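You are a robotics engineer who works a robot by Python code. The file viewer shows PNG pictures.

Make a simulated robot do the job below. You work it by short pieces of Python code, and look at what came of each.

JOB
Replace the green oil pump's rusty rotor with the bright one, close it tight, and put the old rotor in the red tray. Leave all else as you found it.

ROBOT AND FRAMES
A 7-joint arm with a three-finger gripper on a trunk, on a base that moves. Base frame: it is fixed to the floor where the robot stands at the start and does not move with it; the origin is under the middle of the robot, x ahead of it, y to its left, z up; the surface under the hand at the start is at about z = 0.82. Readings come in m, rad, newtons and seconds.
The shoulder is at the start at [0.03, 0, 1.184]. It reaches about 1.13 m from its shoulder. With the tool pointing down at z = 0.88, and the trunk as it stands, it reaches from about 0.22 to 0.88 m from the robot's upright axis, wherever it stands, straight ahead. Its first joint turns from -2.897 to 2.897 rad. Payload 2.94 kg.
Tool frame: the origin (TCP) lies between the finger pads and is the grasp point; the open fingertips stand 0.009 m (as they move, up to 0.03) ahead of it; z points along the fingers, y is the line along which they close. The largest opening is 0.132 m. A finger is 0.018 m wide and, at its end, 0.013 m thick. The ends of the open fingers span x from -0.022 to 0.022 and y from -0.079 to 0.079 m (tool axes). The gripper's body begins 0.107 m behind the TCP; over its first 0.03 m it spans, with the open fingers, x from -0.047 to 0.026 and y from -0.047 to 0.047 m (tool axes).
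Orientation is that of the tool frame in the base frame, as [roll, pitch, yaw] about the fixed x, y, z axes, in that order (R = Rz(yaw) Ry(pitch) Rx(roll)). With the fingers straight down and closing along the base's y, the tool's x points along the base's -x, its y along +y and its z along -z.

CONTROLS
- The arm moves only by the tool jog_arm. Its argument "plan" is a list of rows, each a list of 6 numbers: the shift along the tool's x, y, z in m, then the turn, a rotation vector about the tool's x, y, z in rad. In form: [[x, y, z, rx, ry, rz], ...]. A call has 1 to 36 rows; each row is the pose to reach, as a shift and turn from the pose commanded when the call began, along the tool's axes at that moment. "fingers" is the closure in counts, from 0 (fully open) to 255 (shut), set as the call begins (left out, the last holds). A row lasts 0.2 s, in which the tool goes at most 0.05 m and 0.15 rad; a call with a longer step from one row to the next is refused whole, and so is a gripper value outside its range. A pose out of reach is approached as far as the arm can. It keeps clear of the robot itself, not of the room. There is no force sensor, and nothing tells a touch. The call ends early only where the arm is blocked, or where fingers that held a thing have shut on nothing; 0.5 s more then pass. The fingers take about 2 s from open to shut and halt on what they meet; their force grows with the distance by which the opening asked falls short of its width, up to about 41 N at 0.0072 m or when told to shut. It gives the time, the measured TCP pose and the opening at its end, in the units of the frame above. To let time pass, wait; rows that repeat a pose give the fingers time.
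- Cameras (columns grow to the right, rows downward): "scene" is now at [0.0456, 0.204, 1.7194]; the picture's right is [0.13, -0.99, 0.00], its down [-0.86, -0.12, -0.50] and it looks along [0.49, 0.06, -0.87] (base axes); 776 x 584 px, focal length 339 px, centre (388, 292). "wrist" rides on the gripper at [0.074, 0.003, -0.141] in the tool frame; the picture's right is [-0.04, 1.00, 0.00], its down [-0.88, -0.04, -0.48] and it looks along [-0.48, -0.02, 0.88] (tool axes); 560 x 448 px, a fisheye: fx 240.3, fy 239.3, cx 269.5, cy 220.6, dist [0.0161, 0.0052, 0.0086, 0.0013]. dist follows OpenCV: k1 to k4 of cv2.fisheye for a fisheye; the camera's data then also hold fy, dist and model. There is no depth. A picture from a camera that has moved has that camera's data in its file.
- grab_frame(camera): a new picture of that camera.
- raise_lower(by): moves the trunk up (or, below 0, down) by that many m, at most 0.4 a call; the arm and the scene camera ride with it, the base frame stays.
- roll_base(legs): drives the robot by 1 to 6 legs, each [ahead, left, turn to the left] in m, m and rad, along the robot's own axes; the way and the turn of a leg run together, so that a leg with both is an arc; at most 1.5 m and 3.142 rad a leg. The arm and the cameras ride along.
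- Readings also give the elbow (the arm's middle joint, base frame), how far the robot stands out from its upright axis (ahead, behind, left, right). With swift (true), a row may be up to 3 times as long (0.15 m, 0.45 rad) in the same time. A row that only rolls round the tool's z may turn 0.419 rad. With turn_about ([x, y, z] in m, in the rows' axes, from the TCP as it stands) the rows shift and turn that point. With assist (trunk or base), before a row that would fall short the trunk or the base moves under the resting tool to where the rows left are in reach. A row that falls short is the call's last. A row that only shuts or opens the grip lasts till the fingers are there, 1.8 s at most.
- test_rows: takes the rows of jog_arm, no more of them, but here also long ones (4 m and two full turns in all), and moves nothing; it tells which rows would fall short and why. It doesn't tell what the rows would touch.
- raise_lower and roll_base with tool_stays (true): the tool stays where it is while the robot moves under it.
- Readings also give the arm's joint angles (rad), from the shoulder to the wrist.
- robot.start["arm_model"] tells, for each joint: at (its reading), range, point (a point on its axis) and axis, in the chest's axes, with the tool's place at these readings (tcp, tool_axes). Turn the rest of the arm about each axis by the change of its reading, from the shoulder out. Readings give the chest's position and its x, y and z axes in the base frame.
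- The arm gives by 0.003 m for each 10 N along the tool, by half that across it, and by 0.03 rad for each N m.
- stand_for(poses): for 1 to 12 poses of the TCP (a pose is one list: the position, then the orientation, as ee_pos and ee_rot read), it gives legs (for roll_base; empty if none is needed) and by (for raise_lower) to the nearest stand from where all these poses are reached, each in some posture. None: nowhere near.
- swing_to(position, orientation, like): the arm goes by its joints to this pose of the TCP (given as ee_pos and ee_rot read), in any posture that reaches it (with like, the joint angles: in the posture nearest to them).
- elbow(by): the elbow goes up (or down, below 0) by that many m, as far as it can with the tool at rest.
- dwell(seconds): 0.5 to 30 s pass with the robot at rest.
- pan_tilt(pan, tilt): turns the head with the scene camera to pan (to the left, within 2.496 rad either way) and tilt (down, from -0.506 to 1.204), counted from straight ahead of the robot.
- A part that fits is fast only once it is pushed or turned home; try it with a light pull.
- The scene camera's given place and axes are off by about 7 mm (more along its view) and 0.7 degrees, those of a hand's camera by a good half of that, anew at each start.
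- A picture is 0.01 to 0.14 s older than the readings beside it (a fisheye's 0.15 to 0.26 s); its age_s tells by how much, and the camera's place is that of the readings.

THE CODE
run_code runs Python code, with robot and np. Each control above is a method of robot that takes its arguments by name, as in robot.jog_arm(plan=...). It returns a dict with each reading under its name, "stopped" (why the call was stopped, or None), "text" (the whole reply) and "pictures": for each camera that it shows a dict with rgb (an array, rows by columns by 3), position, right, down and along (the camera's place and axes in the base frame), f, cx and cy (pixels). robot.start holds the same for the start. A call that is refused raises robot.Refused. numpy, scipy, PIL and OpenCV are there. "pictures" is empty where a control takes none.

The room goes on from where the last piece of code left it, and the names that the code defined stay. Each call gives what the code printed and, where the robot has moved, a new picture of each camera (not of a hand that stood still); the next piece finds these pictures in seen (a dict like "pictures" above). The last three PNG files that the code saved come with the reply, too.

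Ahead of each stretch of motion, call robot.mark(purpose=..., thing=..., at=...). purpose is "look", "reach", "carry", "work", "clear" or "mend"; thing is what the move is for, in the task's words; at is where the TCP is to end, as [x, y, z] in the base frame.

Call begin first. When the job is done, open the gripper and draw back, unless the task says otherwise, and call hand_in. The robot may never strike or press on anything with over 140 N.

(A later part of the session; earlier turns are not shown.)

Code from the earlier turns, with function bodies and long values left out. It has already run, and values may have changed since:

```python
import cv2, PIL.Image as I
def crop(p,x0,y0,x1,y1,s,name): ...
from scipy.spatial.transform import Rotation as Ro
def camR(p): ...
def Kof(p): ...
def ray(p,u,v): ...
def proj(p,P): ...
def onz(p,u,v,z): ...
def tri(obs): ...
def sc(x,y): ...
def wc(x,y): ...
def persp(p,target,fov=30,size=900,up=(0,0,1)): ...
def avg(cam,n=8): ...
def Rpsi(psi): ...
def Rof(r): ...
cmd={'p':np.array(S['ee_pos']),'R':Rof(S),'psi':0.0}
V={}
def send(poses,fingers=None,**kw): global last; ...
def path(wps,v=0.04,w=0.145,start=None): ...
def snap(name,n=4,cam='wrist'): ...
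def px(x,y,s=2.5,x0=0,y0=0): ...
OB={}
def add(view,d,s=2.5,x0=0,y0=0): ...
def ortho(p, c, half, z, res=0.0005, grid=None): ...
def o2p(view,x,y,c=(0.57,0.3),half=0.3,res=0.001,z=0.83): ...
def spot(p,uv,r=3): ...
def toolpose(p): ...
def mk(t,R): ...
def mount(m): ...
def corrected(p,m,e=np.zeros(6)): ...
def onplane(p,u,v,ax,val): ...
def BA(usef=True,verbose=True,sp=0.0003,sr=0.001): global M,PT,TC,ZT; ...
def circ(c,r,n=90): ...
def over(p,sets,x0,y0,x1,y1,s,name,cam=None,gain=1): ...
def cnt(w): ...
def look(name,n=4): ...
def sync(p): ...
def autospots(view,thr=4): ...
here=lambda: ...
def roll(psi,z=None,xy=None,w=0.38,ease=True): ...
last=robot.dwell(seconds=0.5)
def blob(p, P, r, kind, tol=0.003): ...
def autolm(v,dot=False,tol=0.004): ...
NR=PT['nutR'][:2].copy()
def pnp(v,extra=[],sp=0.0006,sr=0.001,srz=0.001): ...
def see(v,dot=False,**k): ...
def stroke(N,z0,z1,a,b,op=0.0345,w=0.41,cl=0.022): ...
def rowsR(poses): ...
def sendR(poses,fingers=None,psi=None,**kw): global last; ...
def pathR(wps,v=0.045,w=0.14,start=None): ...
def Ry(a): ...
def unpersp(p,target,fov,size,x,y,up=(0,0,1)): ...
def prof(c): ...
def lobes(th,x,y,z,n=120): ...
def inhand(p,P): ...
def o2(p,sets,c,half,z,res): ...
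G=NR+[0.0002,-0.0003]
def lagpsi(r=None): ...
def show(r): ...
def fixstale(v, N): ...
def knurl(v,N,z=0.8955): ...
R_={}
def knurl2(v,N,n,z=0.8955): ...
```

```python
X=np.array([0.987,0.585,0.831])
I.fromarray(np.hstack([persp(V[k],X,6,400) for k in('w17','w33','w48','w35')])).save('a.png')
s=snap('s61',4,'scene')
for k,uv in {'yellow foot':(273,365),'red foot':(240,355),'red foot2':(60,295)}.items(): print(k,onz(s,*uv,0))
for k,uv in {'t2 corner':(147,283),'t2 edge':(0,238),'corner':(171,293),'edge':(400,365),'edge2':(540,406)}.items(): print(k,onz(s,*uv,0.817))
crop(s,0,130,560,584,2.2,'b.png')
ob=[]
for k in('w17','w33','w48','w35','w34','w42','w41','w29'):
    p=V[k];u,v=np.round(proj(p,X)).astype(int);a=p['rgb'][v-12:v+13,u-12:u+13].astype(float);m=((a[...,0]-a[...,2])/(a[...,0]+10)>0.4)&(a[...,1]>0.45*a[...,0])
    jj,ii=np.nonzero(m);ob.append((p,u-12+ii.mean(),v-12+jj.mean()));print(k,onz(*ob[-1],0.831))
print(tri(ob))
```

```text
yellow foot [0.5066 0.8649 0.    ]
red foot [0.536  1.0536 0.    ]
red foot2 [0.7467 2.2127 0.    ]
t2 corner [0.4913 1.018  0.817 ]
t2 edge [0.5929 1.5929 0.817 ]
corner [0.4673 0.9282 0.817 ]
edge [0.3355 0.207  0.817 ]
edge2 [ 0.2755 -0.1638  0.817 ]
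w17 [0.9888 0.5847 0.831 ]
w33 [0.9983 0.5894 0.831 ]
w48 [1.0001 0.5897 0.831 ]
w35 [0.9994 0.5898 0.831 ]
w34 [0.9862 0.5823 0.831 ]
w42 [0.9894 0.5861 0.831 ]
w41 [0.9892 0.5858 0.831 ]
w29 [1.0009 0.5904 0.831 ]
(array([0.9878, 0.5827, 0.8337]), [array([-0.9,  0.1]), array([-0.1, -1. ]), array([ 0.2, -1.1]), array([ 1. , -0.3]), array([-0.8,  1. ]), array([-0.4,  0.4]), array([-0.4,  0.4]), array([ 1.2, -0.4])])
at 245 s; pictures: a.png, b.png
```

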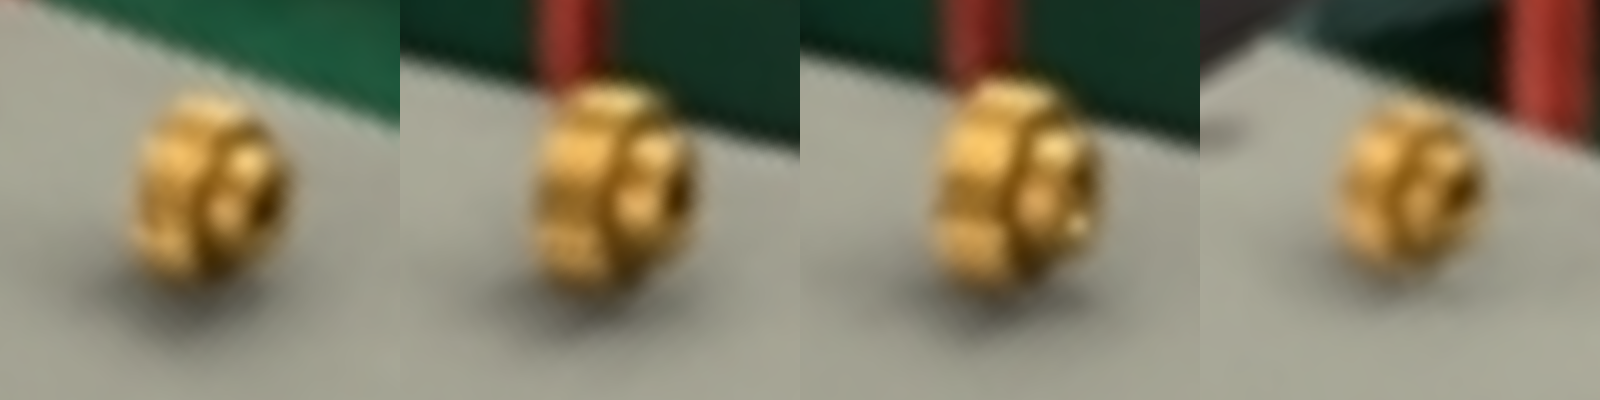

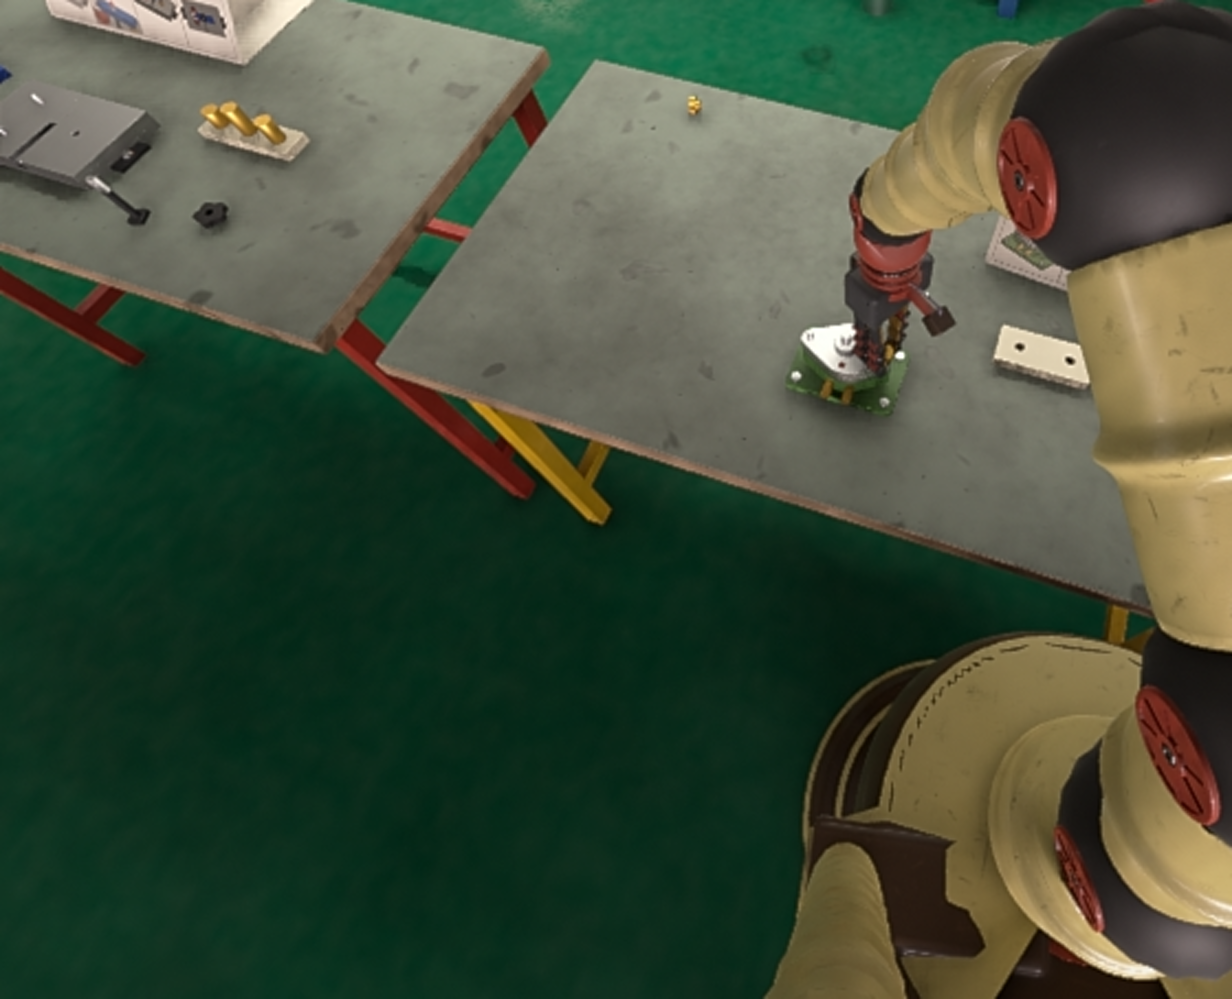

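```python
def tang(p,u,v):
    o,d=ray(p,u,v);t=-(o[:2]@d[:2])/(d[:2]@d[:2]);q=o+t*d;return round(float(np.hypot(*q[:2])),3),round(float(q[2]),2)
print([tang(V['w1'],*px(*q)) for q in [(20,328),(100,321),(170,335),(90,790),(170,700),(230,610)]])
print([tang(V['w56'],*q) for q in [(256,370),(258,335),(270,312)]])
print([tang(V['w39'],*q) for q in [(545,208),(510,228),(485,247)]])
print([tang(V['w41'],*q) for q in [(540,128),(510,127),(500,318),(520,333),(470,285)]])
print(robot.stand_for(poses=[[0.988,0.57,0.85,-np.pi,0,-np.pi],[0.988,0.57,0.93,-np.pi,0,-np.pi],[0.536,0.312,0.915,-np.pi,0,-np.pi]])['text'])
```

```text
[(0.19, 0.77), (0.177, 0.67), (0.14, 0.56), (0.192, 0.95), (0.197, 0.83), (0.181, 0.69)]
[(0.18, 0.78), (0.178, 0.66), (0.142, 0.56)]
[(0.182, 0.79), (0.177, 0.7), (0.16, 0.6)]
[(0.188, 0.74), (0.174, 0.66), (0.207, 0.9), (0.194, 0.95), (0.213, 0.79)]
legs: [[0.3, 0.525, 0.0]]
by: 0.1
at 245 s; pictures: scene, wrist
```

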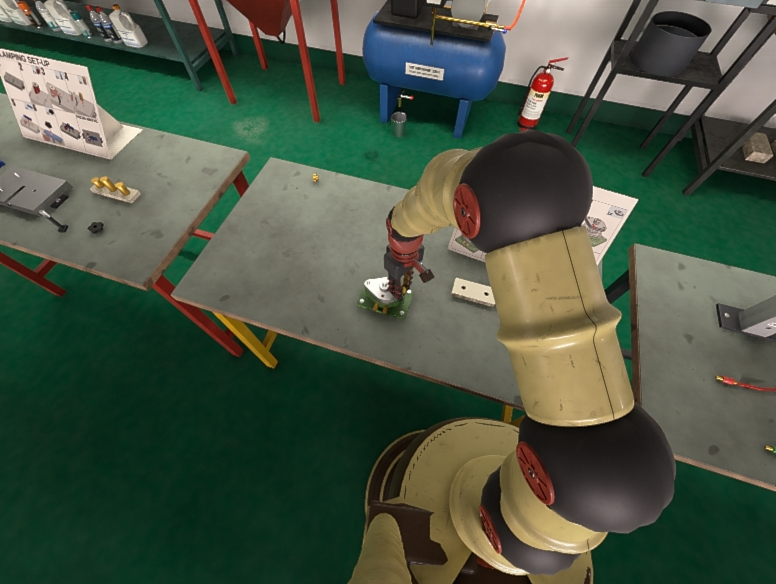

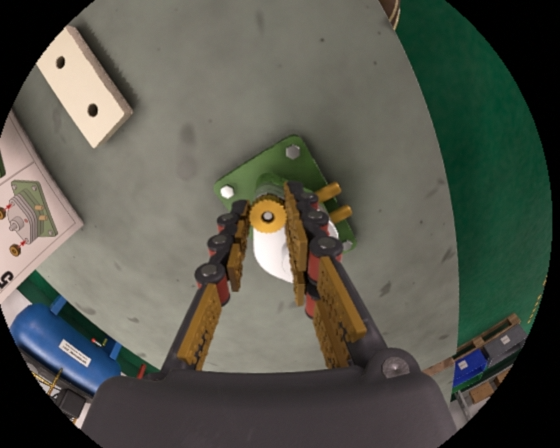

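```python
robot.mark(purpose='clear',thing="the pump's right thumb nut",at=[0.52,0.16,1.0])
send([(np.array([*G,0.9145]),cmd['psi'])],fingers=cnt(0.036))
send(path([((*G,0.955),-0.85),((0.52,0.195,0.985),-0.7),((0.52,0.16,1.0),-0.55)],v=0.045,w=0.1501-0.0002))
robot.mark(purpose='mend',thing="fetch the left thumb nut that rolled away",at=[0.988,0.575,0.90])
before=dict(last);p0=look('w62')
last=robot.roll_base(legs=[[0.148,0.664,0.0]]);print(last['text'])
p=look('w63')
```

```text
t 246.0 pos [0.5171, 0.2156, 0.9135] cmd [0.5177 0.2152 0.9145] psi -0.851/-0.850 z-axis [ 0.0013 -0.0025 -1.    ] grip 0.0364 q [-0.417, 0.272, 0.644, 1.637, -0.003, 0.583, -0.431] stopped None
t 247.5 pos [0.5186, 0.1601, 1.0006] cmd [0.52 0.16 1.  ] psi -0.543/-0.550 z-axis [-0.0005  0.0027 -1.    ] grip 0.0364 q [-0.312, 0.122, 0.581, 1.71, 0.007, 0.723, -0.237] stopped None
w62 tcp [0.5205 0.1587 1.0013] err [ 0.0005 -0.0013  0.0013] z [-0.0004  0.0024 -1.    ] dpsi 0.0023
time: 251.3
ee_pos: [0.6688, 0.8147, 1.0024]
ee_rot: [3.138, 0.0, -2.602]
grip_width: 0.0364
joint angles: [-0.311, 0.119, 0.583, 1.714, 0.005, 0.723, -0.239]
elbow: [0.3731, 0.7177, 1.5533]
trunk travel left (down, up): [-0.251, 0.289]
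robot x, y, heading: [0.1515, 0.6561, -0.011]
stands out: [0.581, 0.28, 0.284, 0.27]
chest position: [0.1552, 0.6616, 1.187]
chest axes: [[1.0, -0.0065, -0.0039], [0.0065, 1.0, -0.0013], [0.0039, 0.0013, 1.0]]
head pan, tilt: [0.133, 1.049]
w63 tcp [0.6705 0.8138 1.0014] err [0.1505 0.6538 0.0014] z [ 0.0017  0.0048 -1.    ] dpsi 0.0100
at 251 s; pictures: scene, wrist
```

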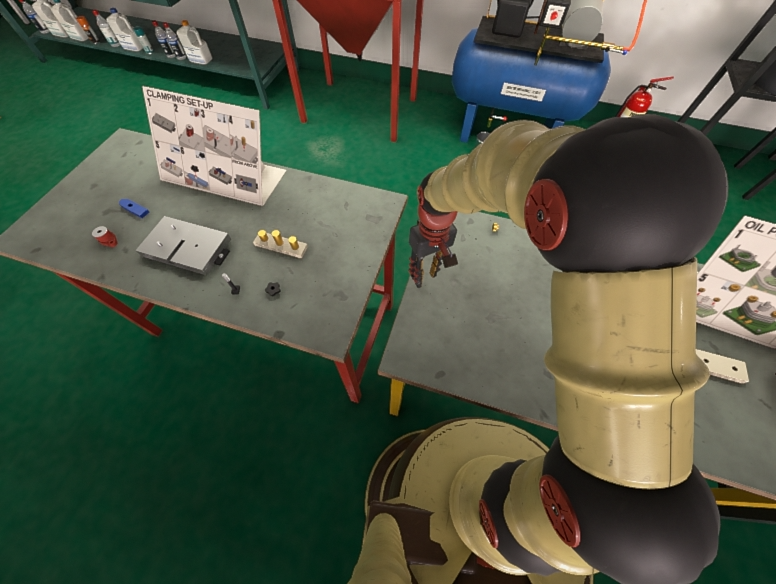

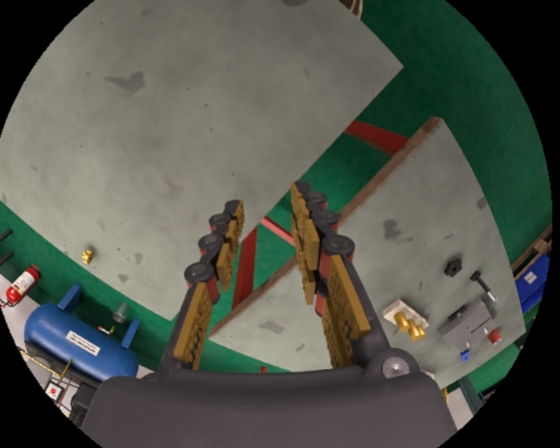

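```python
cmd.update(p=(p['tcp']+np.array(last['ee_pos']))/2,psi=-0.541,R=Rpsi(-0.541))
Xn=onz(p,87,256.5,0.831);print(Xn)
pl=path([((0.93,0.605,0.95),-0.05),((0.980,0.572,0.912),0),((0.985,0.57,0.902),0),((0.985,0.57,0.901),0)],v=0.045)
t=robot.test_rows(plan=rowsR([(a,Rpsi(b)) for a,b in pl+[((0.995,0.555,0.849),0)]]))['text'];print(t)
if t.startswith('every') and np.linalg.norm(Xn[:2]-[0.988,0.584])<0.015:
    send(pl,fingers=cnt(0.075));p=look('w64')
    crop(p,220,140,350,250,8,'a.png')
    I.fromarray(np.hstack([ortho(V[k],(0.988,0.584),0.03,0.831,0.0001) for k in('w63','w64')])).save('b.png')
```

```text
[0.991  0.5769 0.831 ]
every row is in reach
t 254.9 pos [0.9853, 0.5704, 0.8998] cmd [0.985 0.57  0.901] psi 0.001/0.000 z-axis [-0.004   0.0046 -1.    ] grip 0.0754 q [0.105, 1.026, 0.253, 0.77, 0.007, 1.089, -0.115] stopped None
w64 tcp [0.9847 0.5708 0.8991] err [-0.0003  0.0008 -0.0019] z [-0.0037  0.0044 -1.    ] dpsi -0.0025
at 255 s; pictures: scene, wrist, a.png, b.png
```

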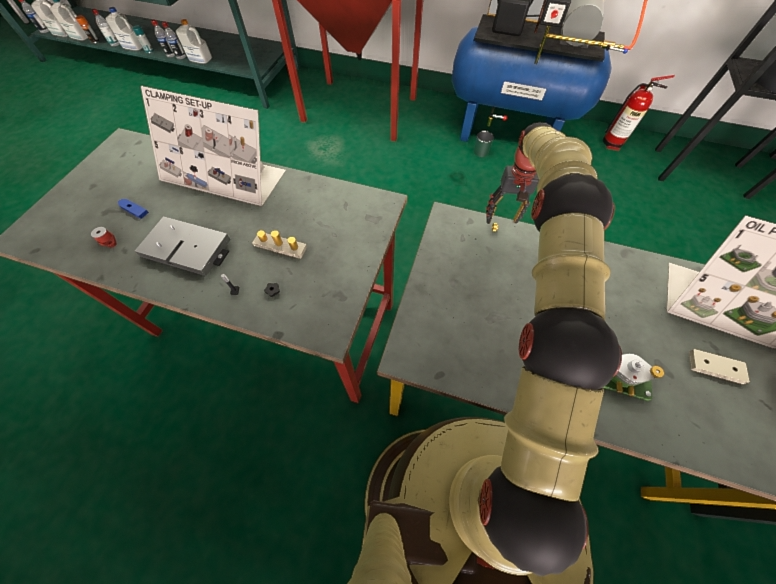

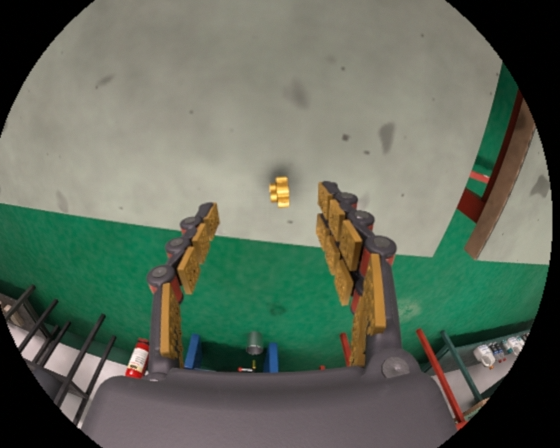

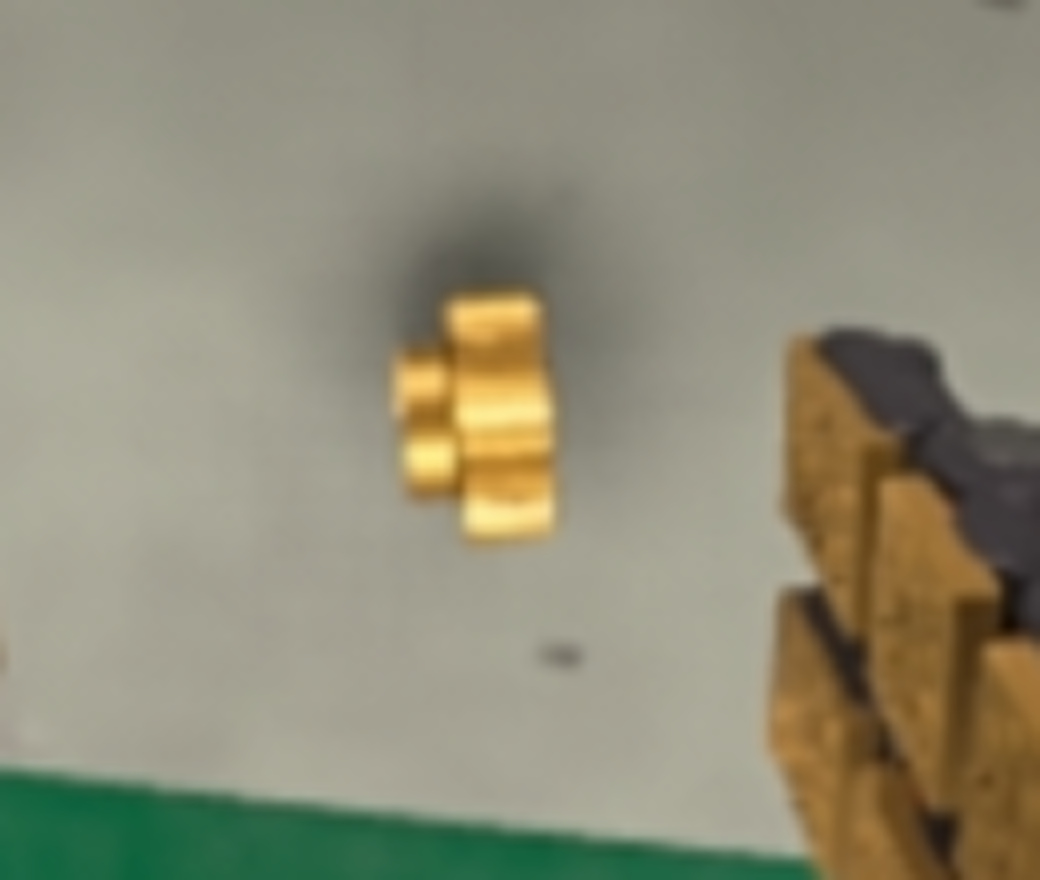

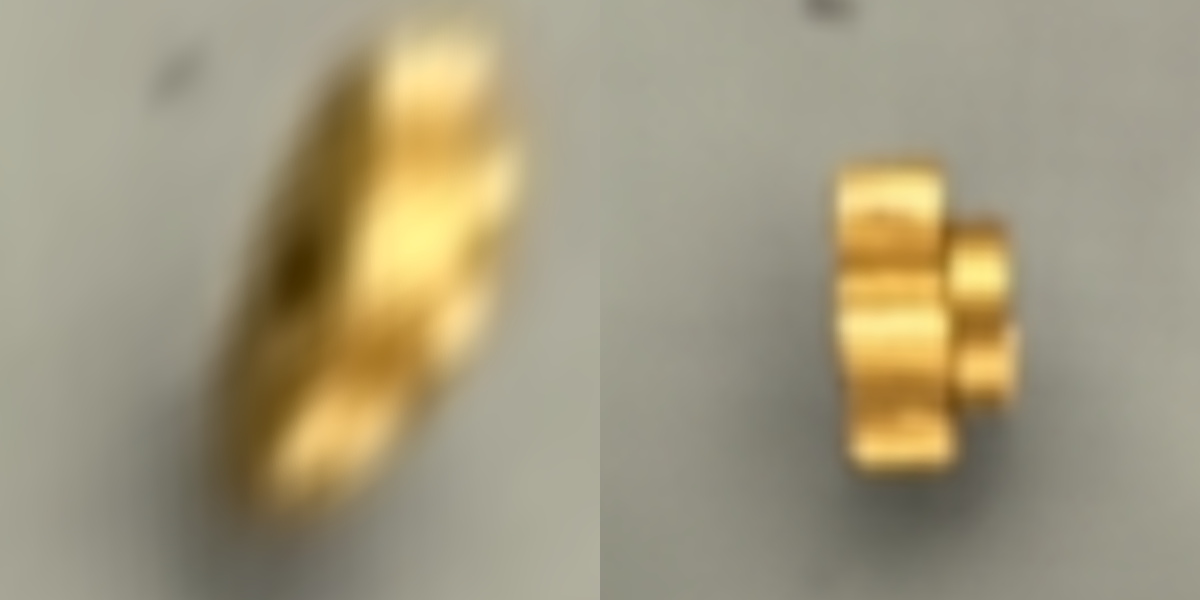

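```python
print('tip',onplane(TC,*px(790,340,8,220,140),0,0.0217))
c0=(0.988,0.584)
def o2uv(v,x,y,c=c0,half=0.03,res=0.0001,z=0.831): return proj(V[v],[c[0]+half-(y+.5)*res,c[1]+half-(x+.5)*res,z])
print('spot',tri([(V['w63'],*o2uv('w63',177,75)),(V['w64'],*o2uv('w64',225,5))]))
robot.mark(purpose='mend',thing="tip the left thumb nut upright",at=[0.988,0.542,0.865])
send(path([((0.9872,0.559,0.867),-0.047,0.02),((0.9875,0.554,0.8655),-0.047),((0.988,0.5415,0.8655),-0.047,0.0026)]))
p=look('w65',1);crop(p,180,150,360,280,6,'a.png')
```

```text
tip [0.0217 0.038  0.0273]
spot (array([1.0215, 0.5918, 0.8231]), [array([0.1, 0.2]), array([-0.3, -0.3])])
t 256.8 pos [0.988, 0.5434, 0.8639] cmd [0.988  0.5415 0.8655] psi -0.041/-0.047 z-axis [ 0.0009  0.0026 -1.    ] grip 0.0754 q [0.14, 1.094, 0.25, 0.728, 0.009, 1.063, -0.19] stopped None
w65 tcp [0.9868 0.5424 0.8627] err [-0.0012  0.0009 -0.0028] z [ 0.0033  0.0063 -1.    ] dpsi 0.0063
at 257 s; pictures: scene, wrist, a.png
```

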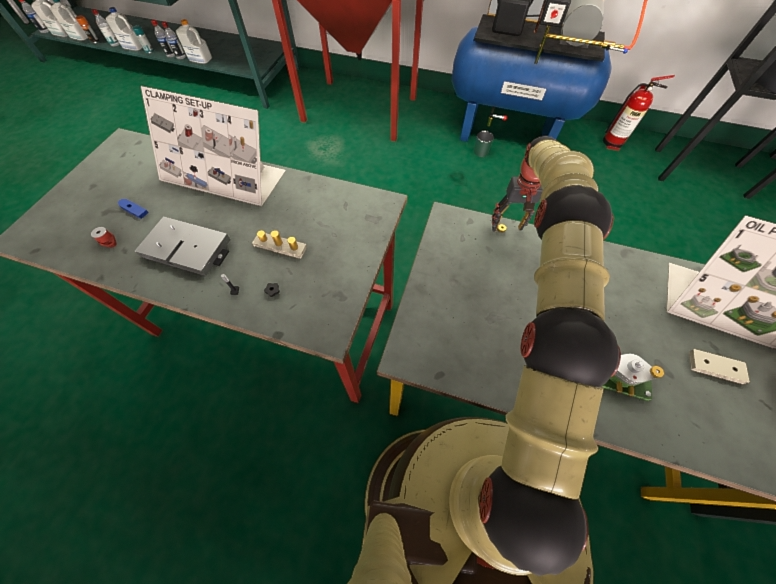

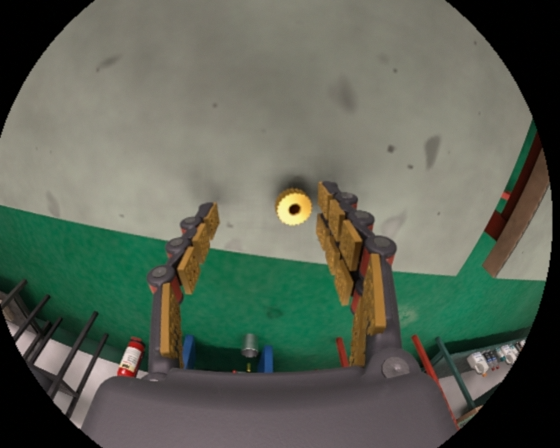

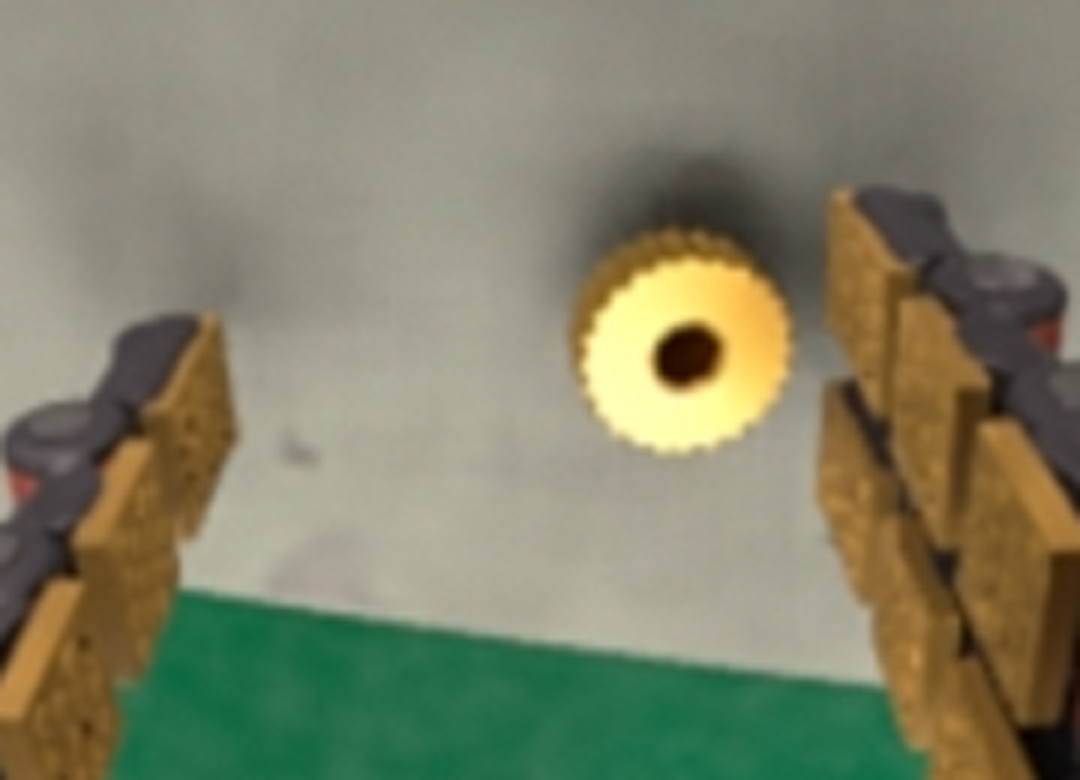

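```python
p=look('w66',4)
def nutsize(v,z0,guess):
    # left and right edges of the nut against the bench, in the tool frame
    a=V[v]['rgb'].astype(np.float32);g=(a[...,0]-a[...,2])/(a[...,0]+10);c=onplane(TC,*guess,2,z0);out=[]
    for s in(-1,1):
        e=[]
        for an in np.linspace(-0.5,0.1,13):
            rr=np.linspace(0.010,0.0175,76);D=np.array([np.sin(an),s*np.cos(an),0]);uv=proj(TC,c+rr[:,None]*D).astype(np.float32)
            pr=cv2.remap(g,uv[None,:,0],uv[None,:,1],cv2.INTER_LINEAR)[0];e.append(rr[np.argmax(pr<(pr[:10].mean()+pr.min())/2)])
        out.append(np.mean(e))
    return c,out
print(nutsize('w55',0.0165,px(413,422,8,215,165)))
print(nutsize('w66',0.030,px(687,356,6,180,150)))
ob={}
for v,L in {'w64':[(345,137),(367,152),(343,68),(191,111),(290,221)],'w66':[(390,149),(411,166),(395,70),(214,105),(229,224)]}.items():
    for i,uv in enumerate(L[:4]): ob.setdefault(i,[]).append((V[v],*spot(V[v],uv)[0]))
for i in ob:
    Xs=tri(ob[i])[0];q=spot(V['w63'],proj(V['w63'],onz(*ob[i][0],0.82)),3);print(Xs,q[1],tri(ob[i]+[(V['w63'],*q[0])]))
over(p,[circ(onplane(TC,*px(687,356,6,180,150),2,0.030),0.0137)],260,175,330,240,12,'a.png',cam=TC)
```

```text
w66 tcp [0.9868 0.5424 0.8627] err [-0.0012  0.0009 -0.0028] z [ 0.0033  0.0063 -1.    ] dpsi 0.0063
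(array([ 0.0002, -0.0008,  0.0165]), [np.float64(0.014692307692307692), np.float64(0.01456923076923077)])
(array([-0.0007,  0.0205,  0.03  ]), [np.float64(0.015361538461538465), np.float64(0.01380769230769231)])
[0.9398 0.6461 0.8118] 22.330368 (array([0.9383, 0.6421, 0.8207]), [array([-1.2,  0.2]), array([ 1.1, -0.2]), array([0.1, 0.1])])
[0.9538 0.6693 0.8129] 11.290207 (array([0.9518, 0.6646, 0.8213]), [array([-1.1,  0.2]), array([ 1.1, -0.1]), array([ 0.1, -0. ])])
[0.8741 0.643  0.8116] 7.185196 (array([0.8754, 0.639 , 0.8208]), [array([-1.2,  0.3]), array([ 1.1, -0.3]), array([0.2, 0.1])])
[0.9086 0.5025 0.8066] 4.6259003 (array([0.9082, 0.5056, 0.8203]), [array([-1.2,  0.1]), array([ 0.4, -0.5]), array([0.4, 0.3])])
at 257 s; pictures: a.png
```

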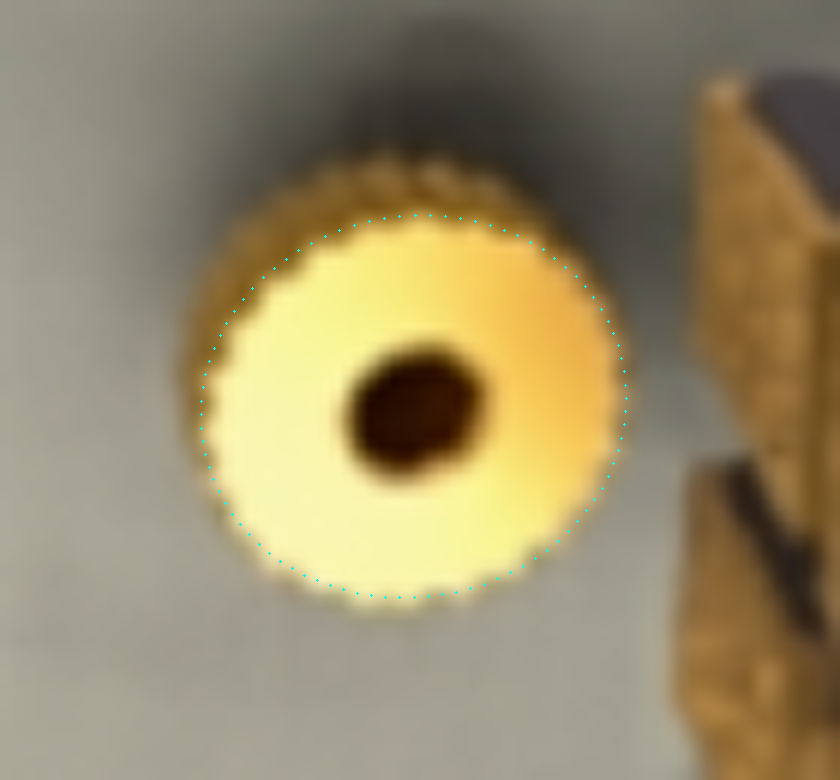

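```python
T=cmd['p']+cmd['R']@[-0.0007,0.021,0.0125]
robot.mark(purpose='mend',thing="pick up the left thumb nut",at=list(map(float,T)))
send([(T+[0,-0.002,0.010],-0.047),(T+[0,0,0.004],-0.047),(T+[0,0,0.0005],-0.047),(T,-0.047)],fingers=cnt(0.041))
p=look('w67')
I.fromarray(np.hstack([over(V[k],[circ([0,0,0.017],0.0137),[0,0,0.017]],225,170,315,260,7,None,cam=TC) for k in('w55','w67')])).save('b.png')
```

```text
t 258.3 pos [0.9879, 0.5621, 0.8511] cmd [0.9877 0.5625 0.853 ] psi -0.050/-0.047 z-axis [-0.0012  0.0045 -1.    ] grip 0.0414 q [0.115, 1.1, 0.258, 0.733, 0.007, 1.044, -0.175] stopped None
w67 tcp [0.987  0.5627 0.8501] err [-0.0007  0.0001 -0.0029] z [ 0.0004  0.0085 -1.    ] dpsi -0.0024
at 258 s; pictures: scene, wrist, b.png
```

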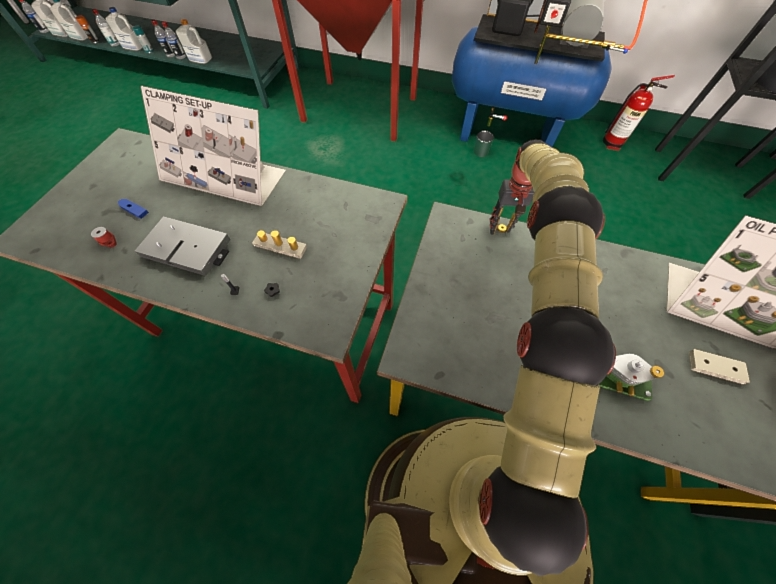

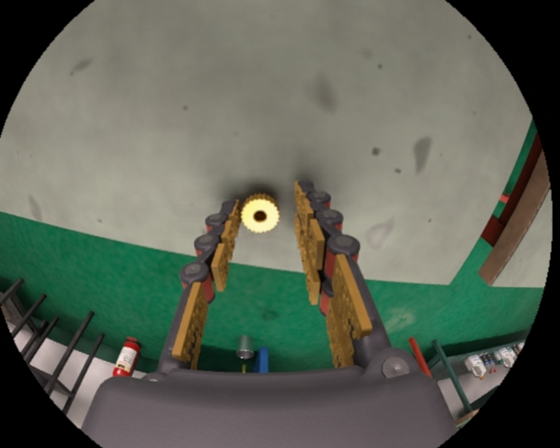

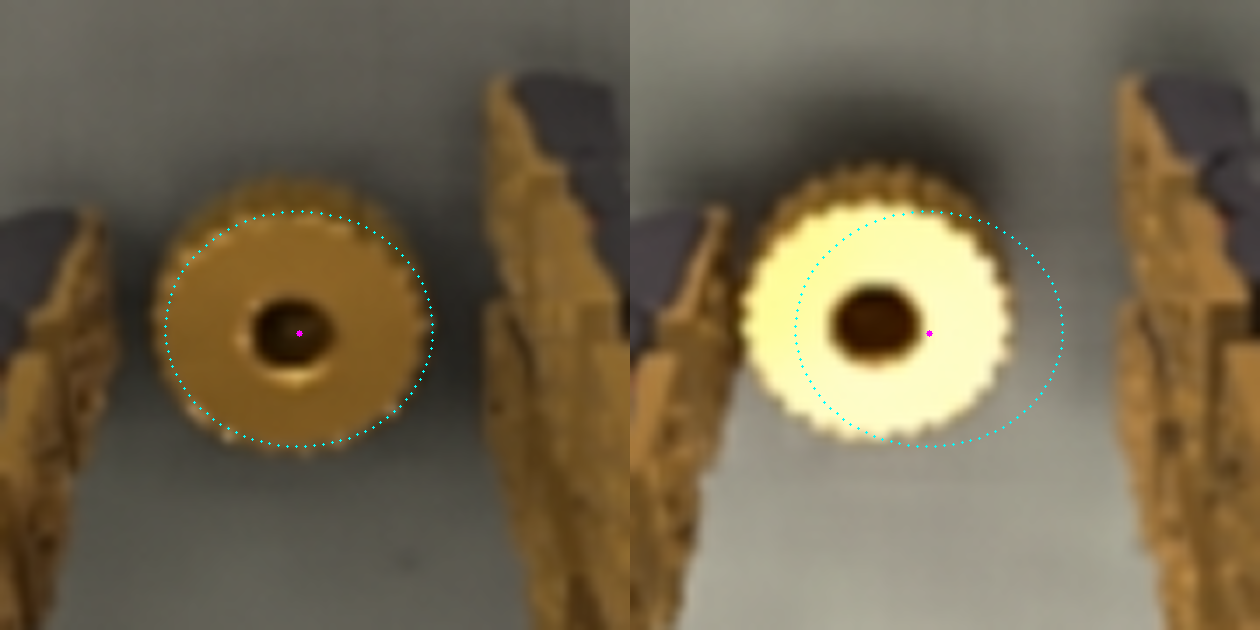

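```python
T=cmd['p']+cmd['R']@[0.0005,-0.0052,0.0012]
send([(T,-0.047)],fingers=cnt(0.0235))
assert 0.025<last['grip_width']<0.028
send([(T+[0,0,0.002],-0.047),(T+[0,0,0.005],-0.047),(T+[0,0,0.006],-0.047)])
p=look('w68')
I.fromarray(np.hstack([over(V[k],[circ([0,0,0.017],0.0137),[0,0,0.017]],225,170,315,260,7,None,cam=TC) for k in('w56','w68')])).save('b.png')
```

```text
t 259.5 pos [0.9887, 0.5575, 0.85] cmd [0.9875 0.5573 0.8518] psi -0.050/-0.047 z-axis [-0.0032  0.0044 -1.    ] grip 0.0265 q [0.12, 1.11, 0.253, 0.724, 0.007, 1.051, -0.178] stopped None
t 260.5 pos [0.9875, 0.5575, 0.8568] cmd [0.9875 0.5573 0.8578] psi -0.050/-0.047 z-axis [-0.0032  0.0044 -1.    ] grip 0.0265 q [0.12, 1.1, 0.253, 0.73, 0.007, 1.054, -0.18] stopped None
w68 tcp [0.9877 0.5588 0.856 ] err [ 0.0003  0.0015 -0.0018] z [-0.0031  0.0058 -1.    ] dpsi -0.0048
at 261 s; pictures: scene, wrist, b.png
```

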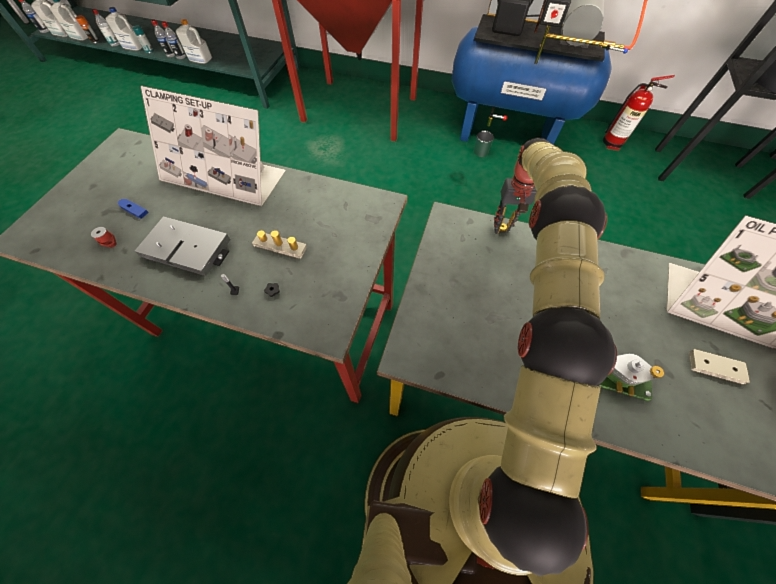

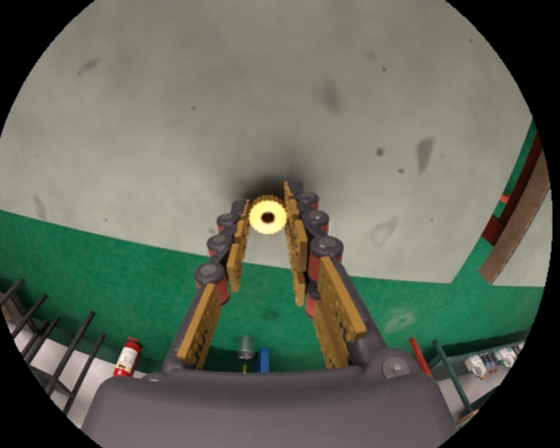

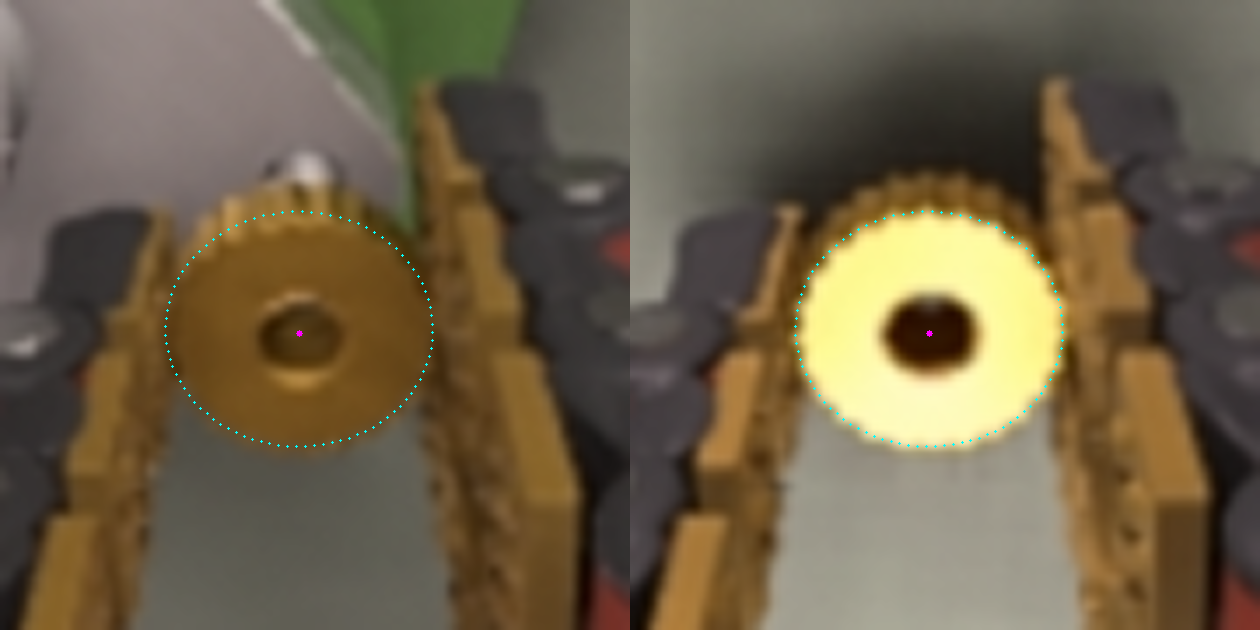

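```python
NL=PT['nutL'][:2].copy()
robot.mark(purpose='carry',thing="the left thumb nut, onto its stud",at=[*NL,0.918])
pl=path([((0.97,0.548,0.875),-0.12),((0.72,0.42,0.935),-1.2),((0.575,0.338,0.958),-1.85),((0.539,0.314,0.953),-1.99),((*NL,0.952),-2.0)],v=0.042)
t=robot.test_rows(plan=rowsR([(a,Rpsi(b)) for a,b in pl]))['text'];print(t);assert t.startswith('every')
send(pl)
p=look('w69');autolm('w69',True,tol=0.01);pnp('w69',sp=0.005,srz=0.02)
over(p,[[PT[k] for k in('boltNL','boltFL','boltNR','boltFR')],[PT[k] for k in('dot','shaft','nutR')],circ([*NL,0.880],0.005,20)],205,50,385,250,5.5,'a.png')
print(inhand(p,[-0.0003,0.0002,0.033]),NL)
```

```text
every row is in reach
t 265.2 pos [0.5359, 0.3142, 0.9472] cmd [0.5357 0.312  0.952 ] psi -1.994/-2.000 z-axis [-0.0006  0.0052 -1.    ] grip 0.0265 q [0.768, 0.147, 0.656, 1.731, 0.01, 0.607, -2.779] stopped None
w69 tcp [0.535  0.3141 0.9477] err [-0.0007  0.0021 -0.0043] z [ 0.0001  0.0066 -1.    ] dpsi 0.0029
w69 ['boltFL', 'boltNR', 'boltFR', 'dot'] w69 spots 6
 pnp 10 e [-0.0006 -0.0011  0.0015 -0.0001  0.0002  0.0007] res 0.66 tcp [0.5344 0.313  0.9491] z [-0.0001  0.0065 -1.    ]
[0.5341 0.3134 0.9161] [0.5357 0.312 ]
at 265 s; pictures: scene, wrist, a.png
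```

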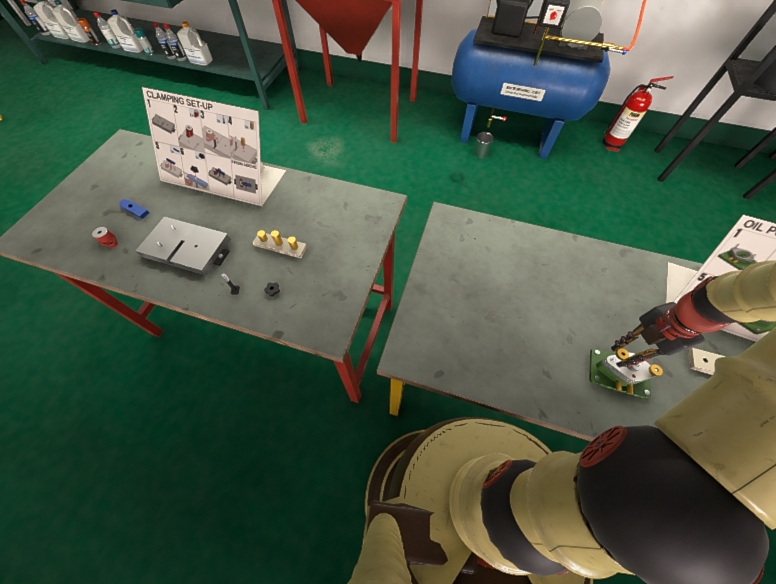

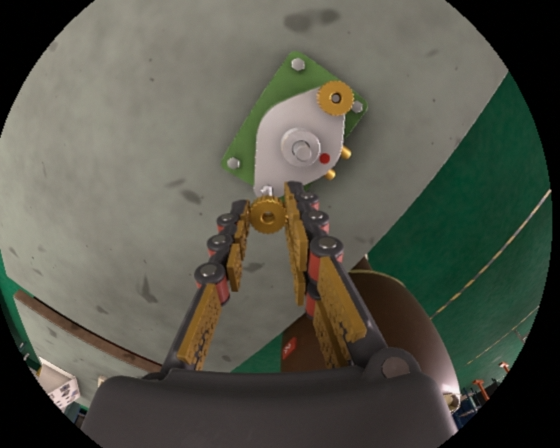

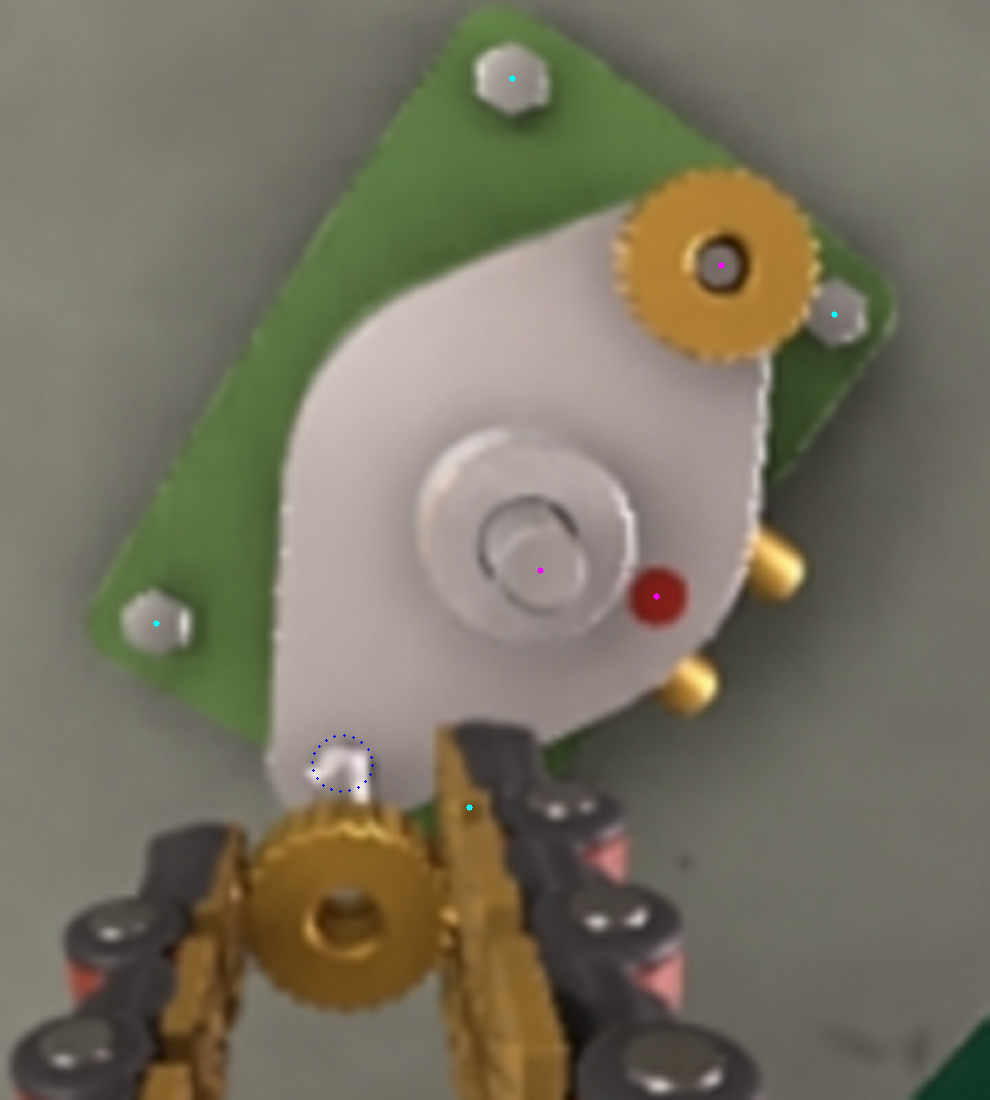

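```python
cmd['p']=np.array([0.5345,0.3132,0.948]);cmd['R']=Ro.from_rotvec([0.005,0,0]).as_matrix()@cmd['R']
G=NL+[0.0003,-0.0002]
send(path([((*G,0.9345),-2.0,0.008),((*G,0.934),-2.0)]))
p=see('w70',True,sp=0.0015,srz=0.005);NO=[-0.0003,0.0002,0.033];print(inhand(p,NO),NL)
I.fromarray(np.hstack([over(V[k],[circ([0,0,0.017],0.0137),[0,0,0.017]],230,175,305,250,8,None,cam=TC,gain=1.2) for k in('w56','w70')])).save('b.png')
```

```text
t 266.1 pos [0.5366, 0.3121, 0.9358] cmd [0.536  0.3118 0.934 ] psi -1.997/-2.000 z-axis [ 0.001  -0.0007 -1.    ] grip 0.0265 q [0.766, 0.166, 0.667, 1.726, 0.0, 0.578, -2.77] stopped None
w70 tcp [0.535  0.3132 0.9344] err [-0.001   0.0014  0.0004] z [ 0.0004 -0.0012 -1.    ] dpsi 0.0034
w70 ['boltFL', 'boltNR', 'boltFR', 'dot'] w70 spots 6
 pnp 10 e [ 0.0013 -0.0014  0.0004  0.0002  0.0003  0.0013] res 0.98 tcp [0.5363 0.3118 0.9348] z [ 0.0001 -0.001  -1.    ]
[0.536  0.312  0.9018] [0.5357 0.312 ]
at 266 s; pictures: scene, wrist, b.png
```

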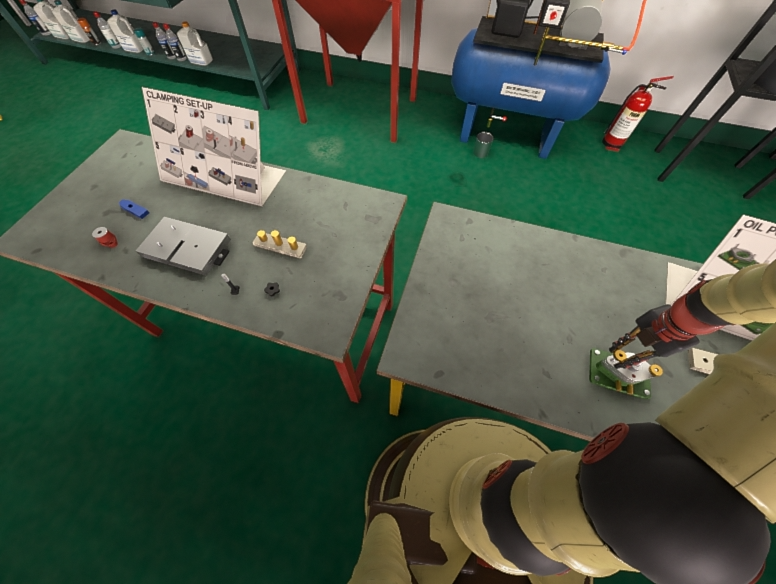

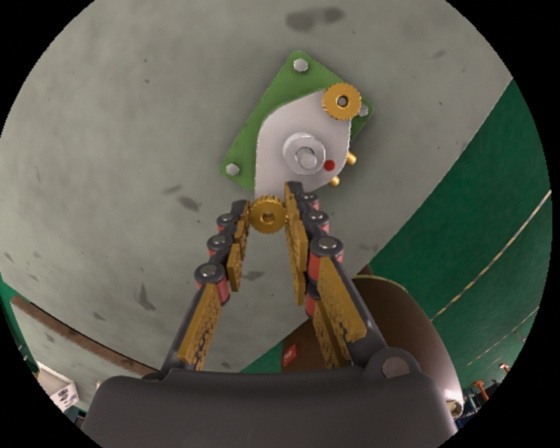

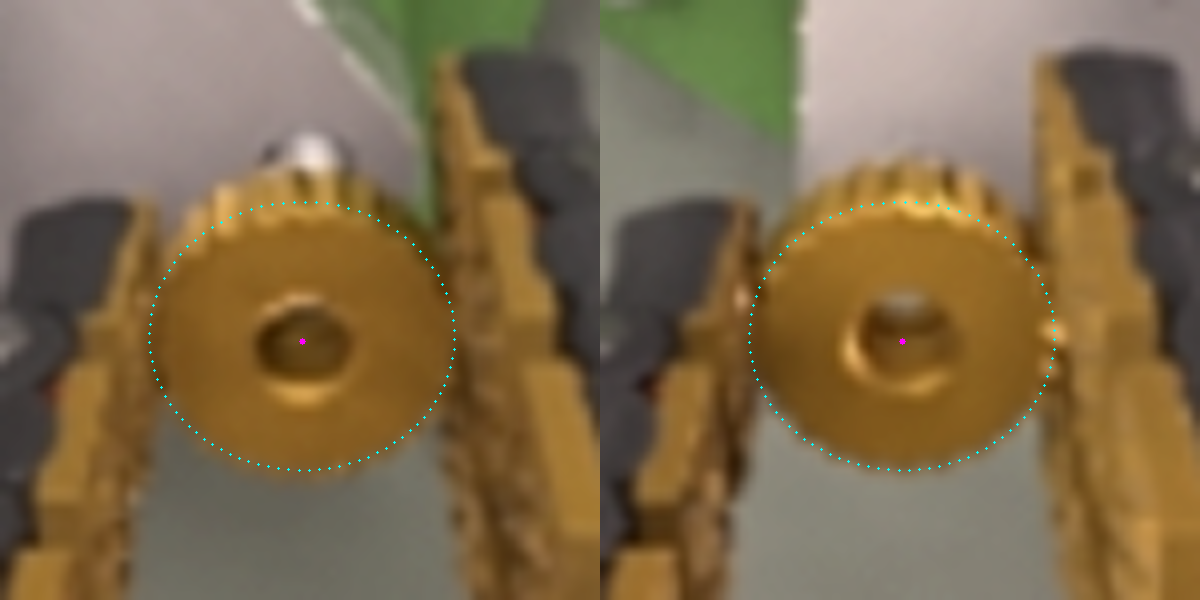

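```python
for v in('w69','w70'): print({k:np.round(proj(V[v],PT[k])-o[v],1) for k,o in OB.items() if v in o})
I.fromarray(np.hstack([over(V[k],[circ([*N,0.880],0.004,16),circ([*N,0.895],0.004,16),circ([*N,0.880],0.012,30)],245,170,291,220,9,None) for k,N in(('w56',NR),('w69',NL),('w70',NL))])).save('a.png')
I.fromarray(np.hstack([o2(V[k],[circ([*NL,0.895],0.004,16)],NL,0.015,0.8945,0.0001) for k in('w17','w47','w48','w28')])).save('b.png')
```

```text
{'dot': array([-0.3, -0.1]), 'boltNR': array([-0.4,  0.2]), 'boltFL': array([-0.,  0.]), 'sp1': array([0.1, 0.2]), 'sp5': array([0.1, 0.1]), 'sp6': array([0.7, 0.1]), 'sp7': array([ 0. , -0.2]), 'sp8': array([-0.1, -0.2]), 'sp9': array([0. , 0.1]), 'boltFR': array([ 0.1, -0.2])}
{'dot': array([-0.3, -0.1]), 'boltNR': array([-1. , -0.1]), 'boltFL': array([0.2, 0.1]), 'sp1': array([-0. ,  0.3]), 'sp5': array([0.2, 0.2]), 'sp6': array([0.1, 0.2]), 'sp7': array([ 0.1, -0.1]), 'sp8': array([ 0. , -0.1]), 'sp9': array([0.2, 0.2]), 'boltFR': array([ 0.2, -0.3])}
at 266 s; pictures: a.png, b.png
```

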